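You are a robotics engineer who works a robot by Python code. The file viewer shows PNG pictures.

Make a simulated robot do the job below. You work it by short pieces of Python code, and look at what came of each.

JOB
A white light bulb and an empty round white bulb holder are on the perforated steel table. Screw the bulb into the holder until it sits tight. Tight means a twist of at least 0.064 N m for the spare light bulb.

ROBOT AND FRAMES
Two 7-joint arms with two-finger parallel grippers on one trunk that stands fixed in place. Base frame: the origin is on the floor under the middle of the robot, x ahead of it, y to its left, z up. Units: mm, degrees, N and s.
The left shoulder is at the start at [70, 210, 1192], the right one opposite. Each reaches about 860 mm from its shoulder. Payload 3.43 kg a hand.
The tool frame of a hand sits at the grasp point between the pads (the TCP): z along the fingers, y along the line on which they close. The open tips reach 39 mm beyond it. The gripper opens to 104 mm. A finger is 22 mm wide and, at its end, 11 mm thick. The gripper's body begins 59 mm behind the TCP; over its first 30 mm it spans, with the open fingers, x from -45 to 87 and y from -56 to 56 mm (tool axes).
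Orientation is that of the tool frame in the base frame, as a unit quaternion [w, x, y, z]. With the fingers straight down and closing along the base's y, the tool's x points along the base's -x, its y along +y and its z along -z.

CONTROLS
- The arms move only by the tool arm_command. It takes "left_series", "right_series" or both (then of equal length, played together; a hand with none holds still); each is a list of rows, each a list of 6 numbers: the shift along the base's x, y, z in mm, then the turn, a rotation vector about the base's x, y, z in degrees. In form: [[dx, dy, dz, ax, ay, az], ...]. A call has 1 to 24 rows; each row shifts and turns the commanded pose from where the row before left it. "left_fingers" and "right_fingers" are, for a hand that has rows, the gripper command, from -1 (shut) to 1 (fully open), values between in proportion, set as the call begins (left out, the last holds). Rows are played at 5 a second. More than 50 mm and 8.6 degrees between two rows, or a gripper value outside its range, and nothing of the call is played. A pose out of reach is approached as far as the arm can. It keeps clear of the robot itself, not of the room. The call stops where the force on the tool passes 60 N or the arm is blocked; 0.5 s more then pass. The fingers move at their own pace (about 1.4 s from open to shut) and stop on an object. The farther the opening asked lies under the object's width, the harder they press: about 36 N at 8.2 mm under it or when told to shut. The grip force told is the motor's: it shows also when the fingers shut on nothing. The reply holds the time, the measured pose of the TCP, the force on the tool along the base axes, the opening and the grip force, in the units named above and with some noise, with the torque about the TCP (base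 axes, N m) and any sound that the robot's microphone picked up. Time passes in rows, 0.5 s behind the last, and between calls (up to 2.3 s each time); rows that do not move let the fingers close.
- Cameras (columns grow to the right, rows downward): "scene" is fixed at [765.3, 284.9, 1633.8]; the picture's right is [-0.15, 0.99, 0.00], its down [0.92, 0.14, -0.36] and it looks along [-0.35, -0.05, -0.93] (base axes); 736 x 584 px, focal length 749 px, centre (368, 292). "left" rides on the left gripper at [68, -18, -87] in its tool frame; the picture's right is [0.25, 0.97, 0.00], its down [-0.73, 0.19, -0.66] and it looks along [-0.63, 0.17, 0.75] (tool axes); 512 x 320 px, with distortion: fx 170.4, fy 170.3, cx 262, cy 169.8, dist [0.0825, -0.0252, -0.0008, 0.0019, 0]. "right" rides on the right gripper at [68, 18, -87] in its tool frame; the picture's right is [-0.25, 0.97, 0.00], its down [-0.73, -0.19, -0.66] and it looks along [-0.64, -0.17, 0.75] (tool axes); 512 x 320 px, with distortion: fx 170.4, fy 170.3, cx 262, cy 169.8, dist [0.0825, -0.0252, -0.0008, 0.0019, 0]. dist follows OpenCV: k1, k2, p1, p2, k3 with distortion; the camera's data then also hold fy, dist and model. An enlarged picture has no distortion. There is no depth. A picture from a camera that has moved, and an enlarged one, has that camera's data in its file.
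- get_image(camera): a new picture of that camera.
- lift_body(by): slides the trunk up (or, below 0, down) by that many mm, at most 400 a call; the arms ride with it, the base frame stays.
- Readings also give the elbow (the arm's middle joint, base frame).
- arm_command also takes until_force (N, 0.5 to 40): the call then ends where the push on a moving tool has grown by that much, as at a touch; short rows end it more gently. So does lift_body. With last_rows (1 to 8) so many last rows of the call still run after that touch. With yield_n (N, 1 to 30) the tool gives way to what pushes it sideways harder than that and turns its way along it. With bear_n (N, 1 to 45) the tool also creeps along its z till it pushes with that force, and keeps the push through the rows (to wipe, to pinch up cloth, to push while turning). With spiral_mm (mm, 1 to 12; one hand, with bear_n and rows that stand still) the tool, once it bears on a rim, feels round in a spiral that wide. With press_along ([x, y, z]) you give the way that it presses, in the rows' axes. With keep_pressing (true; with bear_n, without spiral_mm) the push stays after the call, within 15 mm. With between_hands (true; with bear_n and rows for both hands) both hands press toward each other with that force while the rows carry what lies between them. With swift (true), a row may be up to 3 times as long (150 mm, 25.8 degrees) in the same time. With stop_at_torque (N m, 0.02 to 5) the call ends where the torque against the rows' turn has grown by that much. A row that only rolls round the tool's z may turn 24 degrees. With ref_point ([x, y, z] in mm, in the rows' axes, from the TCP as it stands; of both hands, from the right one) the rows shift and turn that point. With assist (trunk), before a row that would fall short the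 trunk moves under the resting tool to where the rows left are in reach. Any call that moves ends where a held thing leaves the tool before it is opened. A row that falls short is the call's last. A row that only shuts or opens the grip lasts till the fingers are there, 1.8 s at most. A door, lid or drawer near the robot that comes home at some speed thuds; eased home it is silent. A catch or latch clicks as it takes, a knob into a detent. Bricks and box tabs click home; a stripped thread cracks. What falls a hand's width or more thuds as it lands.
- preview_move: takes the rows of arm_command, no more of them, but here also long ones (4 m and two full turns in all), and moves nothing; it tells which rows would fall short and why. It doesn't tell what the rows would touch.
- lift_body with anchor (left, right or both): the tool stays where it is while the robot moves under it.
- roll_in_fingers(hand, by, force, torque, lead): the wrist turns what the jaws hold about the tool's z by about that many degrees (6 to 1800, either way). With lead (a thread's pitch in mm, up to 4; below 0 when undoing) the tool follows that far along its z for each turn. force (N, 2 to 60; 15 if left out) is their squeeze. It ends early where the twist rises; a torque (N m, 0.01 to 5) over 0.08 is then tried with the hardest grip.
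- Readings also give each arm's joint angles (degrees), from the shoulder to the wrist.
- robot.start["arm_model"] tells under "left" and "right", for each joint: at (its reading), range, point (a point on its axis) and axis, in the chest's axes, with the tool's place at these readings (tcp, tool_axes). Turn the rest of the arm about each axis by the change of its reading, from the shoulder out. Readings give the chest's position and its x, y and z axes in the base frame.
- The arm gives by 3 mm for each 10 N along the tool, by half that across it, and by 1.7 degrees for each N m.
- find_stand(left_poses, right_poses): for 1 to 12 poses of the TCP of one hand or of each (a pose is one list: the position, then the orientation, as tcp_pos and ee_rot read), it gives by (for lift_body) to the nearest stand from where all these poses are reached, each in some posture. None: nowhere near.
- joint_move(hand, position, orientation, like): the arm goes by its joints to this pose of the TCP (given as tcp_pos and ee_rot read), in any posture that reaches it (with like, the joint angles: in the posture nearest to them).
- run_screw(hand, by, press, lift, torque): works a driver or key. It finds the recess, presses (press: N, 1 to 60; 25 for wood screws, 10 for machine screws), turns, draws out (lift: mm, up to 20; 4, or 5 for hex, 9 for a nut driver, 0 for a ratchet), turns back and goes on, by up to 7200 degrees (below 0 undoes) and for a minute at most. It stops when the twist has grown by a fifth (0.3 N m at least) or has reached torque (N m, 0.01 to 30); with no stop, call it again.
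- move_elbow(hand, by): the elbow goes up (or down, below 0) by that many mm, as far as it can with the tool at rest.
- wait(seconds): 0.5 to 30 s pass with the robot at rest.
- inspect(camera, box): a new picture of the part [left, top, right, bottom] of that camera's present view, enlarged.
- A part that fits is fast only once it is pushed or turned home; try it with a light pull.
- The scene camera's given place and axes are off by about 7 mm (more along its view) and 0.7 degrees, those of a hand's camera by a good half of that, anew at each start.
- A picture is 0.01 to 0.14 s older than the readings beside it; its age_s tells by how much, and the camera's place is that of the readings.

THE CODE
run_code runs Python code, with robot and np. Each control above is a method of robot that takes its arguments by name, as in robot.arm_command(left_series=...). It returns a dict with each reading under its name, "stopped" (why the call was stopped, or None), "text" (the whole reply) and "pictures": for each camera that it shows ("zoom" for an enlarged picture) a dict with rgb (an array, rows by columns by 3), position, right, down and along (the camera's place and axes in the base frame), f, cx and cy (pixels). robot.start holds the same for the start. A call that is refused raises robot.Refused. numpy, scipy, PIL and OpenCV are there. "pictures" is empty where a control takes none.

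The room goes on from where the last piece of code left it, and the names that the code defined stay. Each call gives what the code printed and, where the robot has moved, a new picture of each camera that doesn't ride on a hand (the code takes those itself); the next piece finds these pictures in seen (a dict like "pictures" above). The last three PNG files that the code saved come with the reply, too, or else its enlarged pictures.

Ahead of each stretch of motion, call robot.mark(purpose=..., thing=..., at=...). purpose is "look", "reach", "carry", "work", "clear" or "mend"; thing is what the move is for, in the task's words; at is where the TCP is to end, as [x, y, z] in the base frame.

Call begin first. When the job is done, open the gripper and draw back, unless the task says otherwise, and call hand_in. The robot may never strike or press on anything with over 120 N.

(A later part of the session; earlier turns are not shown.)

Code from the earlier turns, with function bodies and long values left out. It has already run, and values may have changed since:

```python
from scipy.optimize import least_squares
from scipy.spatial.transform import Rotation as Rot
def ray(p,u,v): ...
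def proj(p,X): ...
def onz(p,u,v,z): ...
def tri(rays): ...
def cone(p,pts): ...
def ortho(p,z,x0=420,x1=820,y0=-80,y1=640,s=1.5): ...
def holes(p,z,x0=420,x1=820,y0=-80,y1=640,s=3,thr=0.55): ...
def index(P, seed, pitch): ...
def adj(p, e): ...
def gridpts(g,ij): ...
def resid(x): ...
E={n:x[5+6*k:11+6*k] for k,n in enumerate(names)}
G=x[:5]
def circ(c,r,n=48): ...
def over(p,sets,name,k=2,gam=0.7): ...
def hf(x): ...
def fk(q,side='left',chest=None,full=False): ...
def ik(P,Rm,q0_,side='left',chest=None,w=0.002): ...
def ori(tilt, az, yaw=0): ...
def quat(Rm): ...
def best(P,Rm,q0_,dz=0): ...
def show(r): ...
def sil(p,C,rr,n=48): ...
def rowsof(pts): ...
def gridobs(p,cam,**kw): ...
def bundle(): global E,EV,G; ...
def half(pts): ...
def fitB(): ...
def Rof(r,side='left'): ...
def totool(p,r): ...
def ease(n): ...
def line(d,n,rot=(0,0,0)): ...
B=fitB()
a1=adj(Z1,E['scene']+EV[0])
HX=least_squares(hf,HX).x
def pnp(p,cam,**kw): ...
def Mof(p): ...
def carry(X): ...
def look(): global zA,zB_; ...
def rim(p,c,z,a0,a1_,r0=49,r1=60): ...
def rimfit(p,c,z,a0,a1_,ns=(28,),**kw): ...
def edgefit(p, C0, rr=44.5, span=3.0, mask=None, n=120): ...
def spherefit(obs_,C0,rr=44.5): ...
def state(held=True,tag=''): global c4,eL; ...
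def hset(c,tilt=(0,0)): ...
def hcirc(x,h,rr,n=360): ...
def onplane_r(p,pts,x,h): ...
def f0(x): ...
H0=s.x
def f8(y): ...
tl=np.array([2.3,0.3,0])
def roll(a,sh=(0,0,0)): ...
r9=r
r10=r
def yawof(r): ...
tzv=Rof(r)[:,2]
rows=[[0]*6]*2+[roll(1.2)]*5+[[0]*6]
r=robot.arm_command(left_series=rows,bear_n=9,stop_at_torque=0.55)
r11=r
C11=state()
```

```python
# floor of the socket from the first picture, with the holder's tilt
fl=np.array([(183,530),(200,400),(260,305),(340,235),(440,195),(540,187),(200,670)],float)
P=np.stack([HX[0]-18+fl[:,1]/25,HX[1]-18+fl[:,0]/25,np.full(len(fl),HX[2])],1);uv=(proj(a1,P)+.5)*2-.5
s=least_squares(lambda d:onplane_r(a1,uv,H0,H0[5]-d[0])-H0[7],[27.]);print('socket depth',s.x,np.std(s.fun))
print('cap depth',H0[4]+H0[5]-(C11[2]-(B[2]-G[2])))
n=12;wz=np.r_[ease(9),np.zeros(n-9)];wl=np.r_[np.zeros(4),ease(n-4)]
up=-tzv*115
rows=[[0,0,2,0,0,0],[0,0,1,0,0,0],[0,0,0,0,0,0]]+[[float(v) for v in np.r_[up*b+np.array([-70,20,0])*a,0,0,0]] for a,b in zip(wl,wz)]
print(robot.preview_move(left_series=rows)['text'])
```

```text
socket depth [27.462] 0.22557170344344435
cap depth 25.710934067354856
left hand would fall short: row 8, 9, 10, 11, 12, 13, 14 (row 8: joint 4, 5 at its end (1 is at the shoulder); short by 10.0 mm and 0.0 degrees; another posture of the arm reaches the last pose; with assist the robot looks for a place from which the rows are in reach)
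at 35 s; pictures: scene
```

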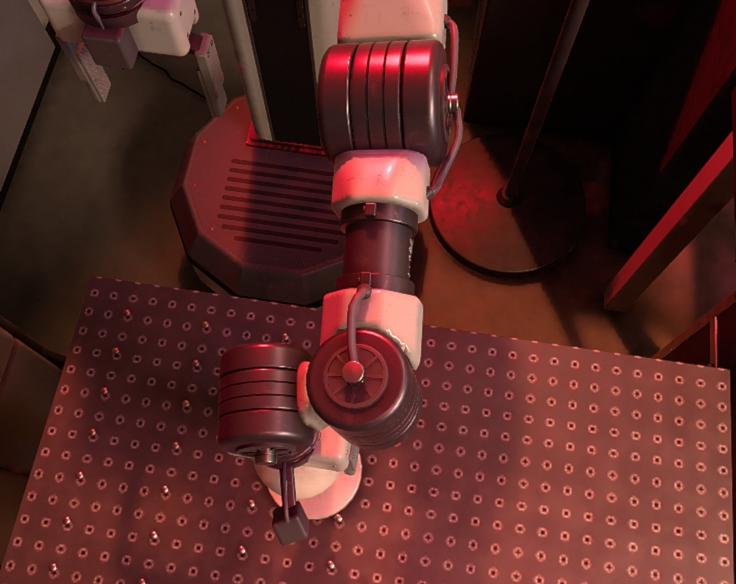

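```python
for lat in ([0,0,0],[0,60,0],[-20,100,0]):
    rows=[[0,0,2,0,0,0],[0,0,1,0,0,0],[0,0,0,0,0,0]]+[[float(v) for v in np.r_[np.array([0,-2,135])*b+np.array(lat)*a,0,0,0]] for a,b in zip(np.r_[np.zeros(6),ease(6)],np.r_[ease(10),0,0])]
    print(lat,robot.preview_move(left_series=rows)['text'])
```

```text
[0, 0, 0] left hand would fall short: row 9 (row 9: joint 4, 5 at its end (1 is at the shoulder); short by 17.0 mm and 0.0 degrees; another posture of the arm reaches the last pose; with assist the robot looks for a place from which the rows are in reach)
[0, 60, 0] left hand would fall short: row 9 (row 9: joint 4, 5 at its end (1 is at the shoulder); short by 17.0 mm and 0.0 degrees; another posture of the arm reaches the last pose; with assist the robot looks for a place from which the rows are in reach)
[-20, 100, 0] left hand would fall short: row 9, 10, 11, 12, 13, 14 (row 9: joint 4, 5 at its end (1 is at the shoulder); short by 17.0 mm and 0.0 degrees; another posture of the arm reaches the last pose; with assist the robot looks for a place from which the rows are in reach)
at 35 s; pictures: scene
```

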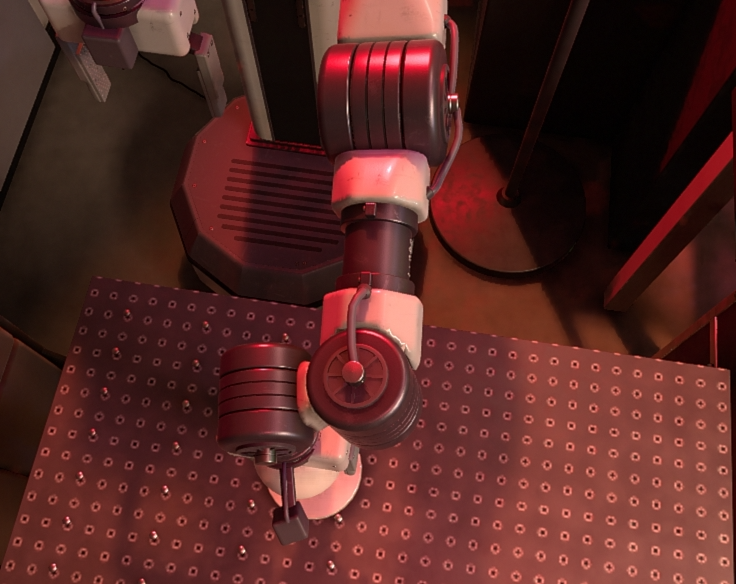

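```python
robot.mark(purpose='clear',thing='white light bulb',at=[664.0,196.0,1052.0])
r=robot.arm_command(left_series=[[0,0,1.5,0,0,0],[0,0,1.5,0,0,0]],left_fingers=1);show(r)
if r['left_gripper_width']>100 and np.linalg.norm(r['left_contact_force'])<2.5:
    r=robot.lift_body(by=160);show(r)
    W=robot.inspect(camera='left',box=[80,0,420,200])['pictures']['zoom'];eL=pnp(W,'left',x0=470,x1=900,y0=-60,y1=500)
    zf=adj(robot.inspect(camera='left',box=[190,30,340,140])['pictures']['zoom'],eL)
    zs=adj(robot.inspect(camera='right',box=[290,70,420,190])['pictures']['zoom'],E['right'])
    C,m=spherefit([(zf,edgefit(zf,C11,span=4))],C11);print('globe',C,m)
    over(zf,[sil(zf,C11,44.5)],'a.png');over(zs,[],'b.png')
```

```text
stopped None
time_s 36.7
left_tcp_pos [663.4, 195.2, 891.0]
left_ee_rot [-0.018, 1.0, -0.004, 0.002]
left_contact_force [0.7, 0.2, -0.1]
left_torque [-0.05, 0.0, -0.03]
left_gripper_width 104.1
left_grip_force 0.0
left_joint angles [76.4, 5.9, -9.7, 13.3, -82.4, -81.3, -101.5]
left_elbow [418.6, 240.6, 1139.0]
left joints allow a turn about the tool's z of [70.0, -360.0]
trunk travel left (down, up) [-688.0, 252.0]
chest position [5.4, 1.2, 1193.8]
stopped None
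time_s 39.3
left_tcp_pos [664.7, 197.0, 1048.5]
left_ee_rot [-0.018, 1.0, -0.004, 0.002]
left_contact_force [0.2, 0.1, -0.5]
left_torque [0.01, -0.02, -0.01]
left_gripper_width 104.1
left_grip_force 0.0
left_joint angles [76.2, 5.9, -9.4, 13.4, -82.2, -81.5, -101.7]
left_elbow [421.2, 240.4, 1295.1]
trunk travel left (down, up) [-848.0, 92.0]
chest position [6.6, 0.0, 1353.8]
182 offset [-1.398 -1.323]
pnp [-1.219 -0.956 -1.006  0.043  0.016  0.037] 0.4127629902739303
globe [665.432 196.739 891.522] 0.08132172942364946
at 39 s; pictures: scene, a.png, b.png
```

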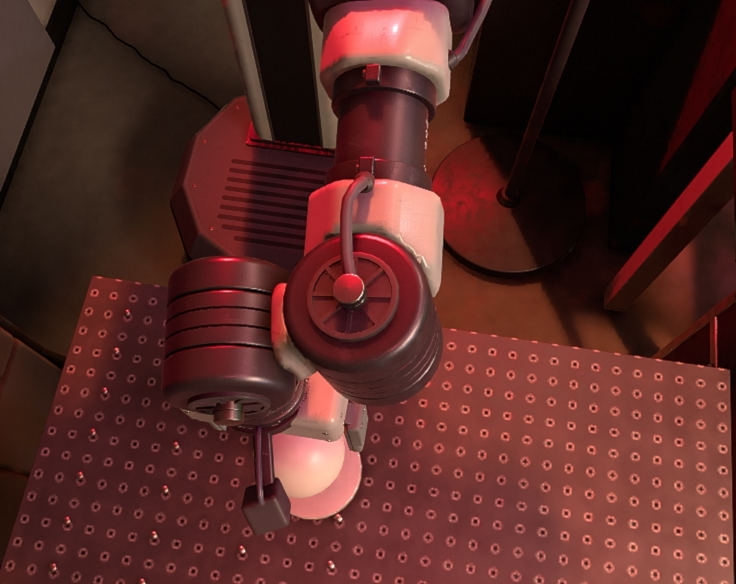

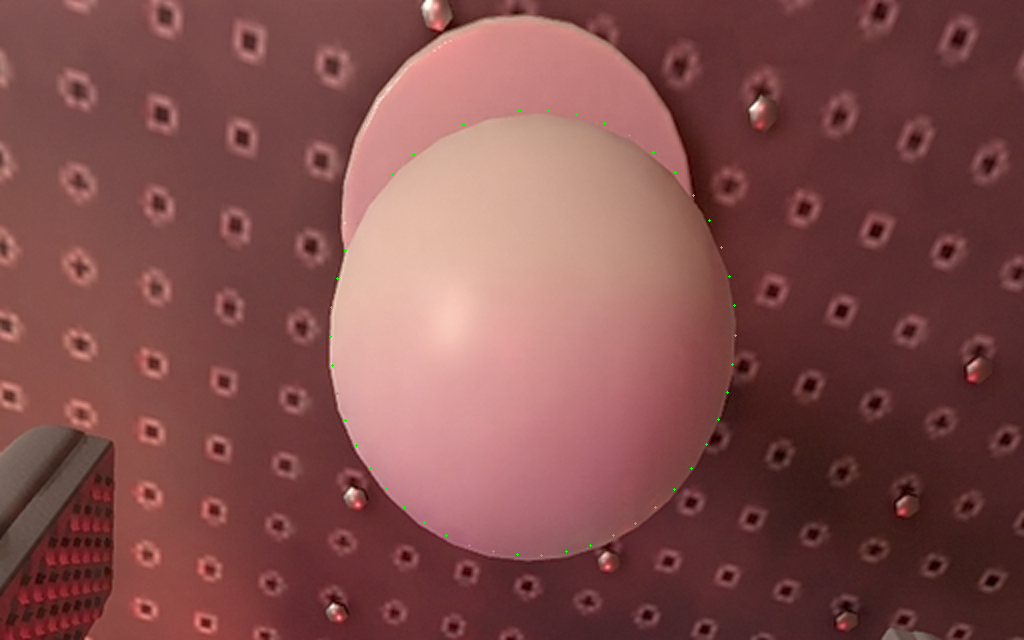

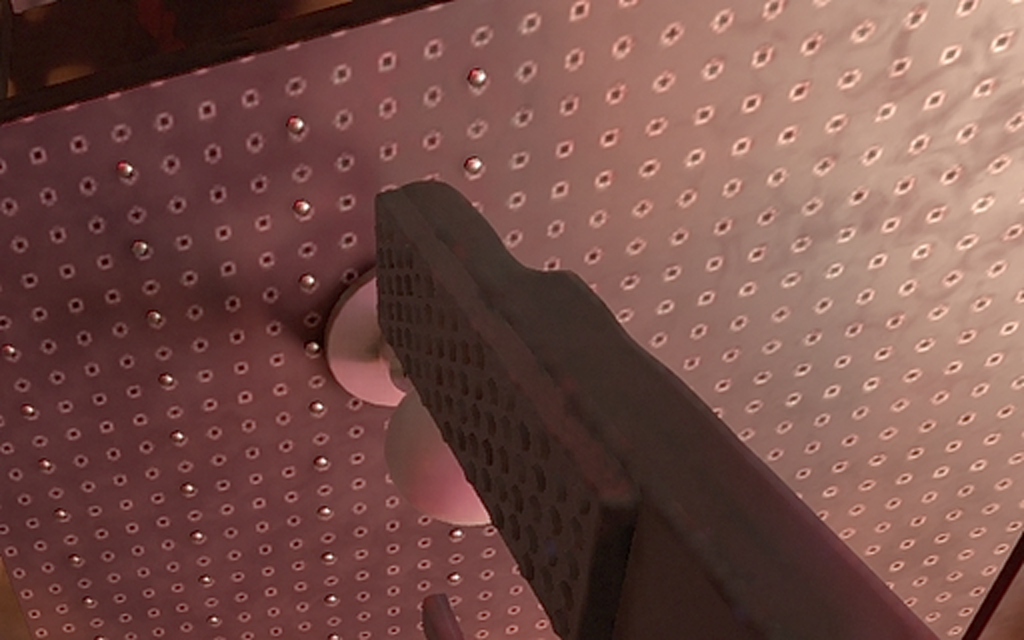

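Request:
hand_in()

```text
Handed in.
```

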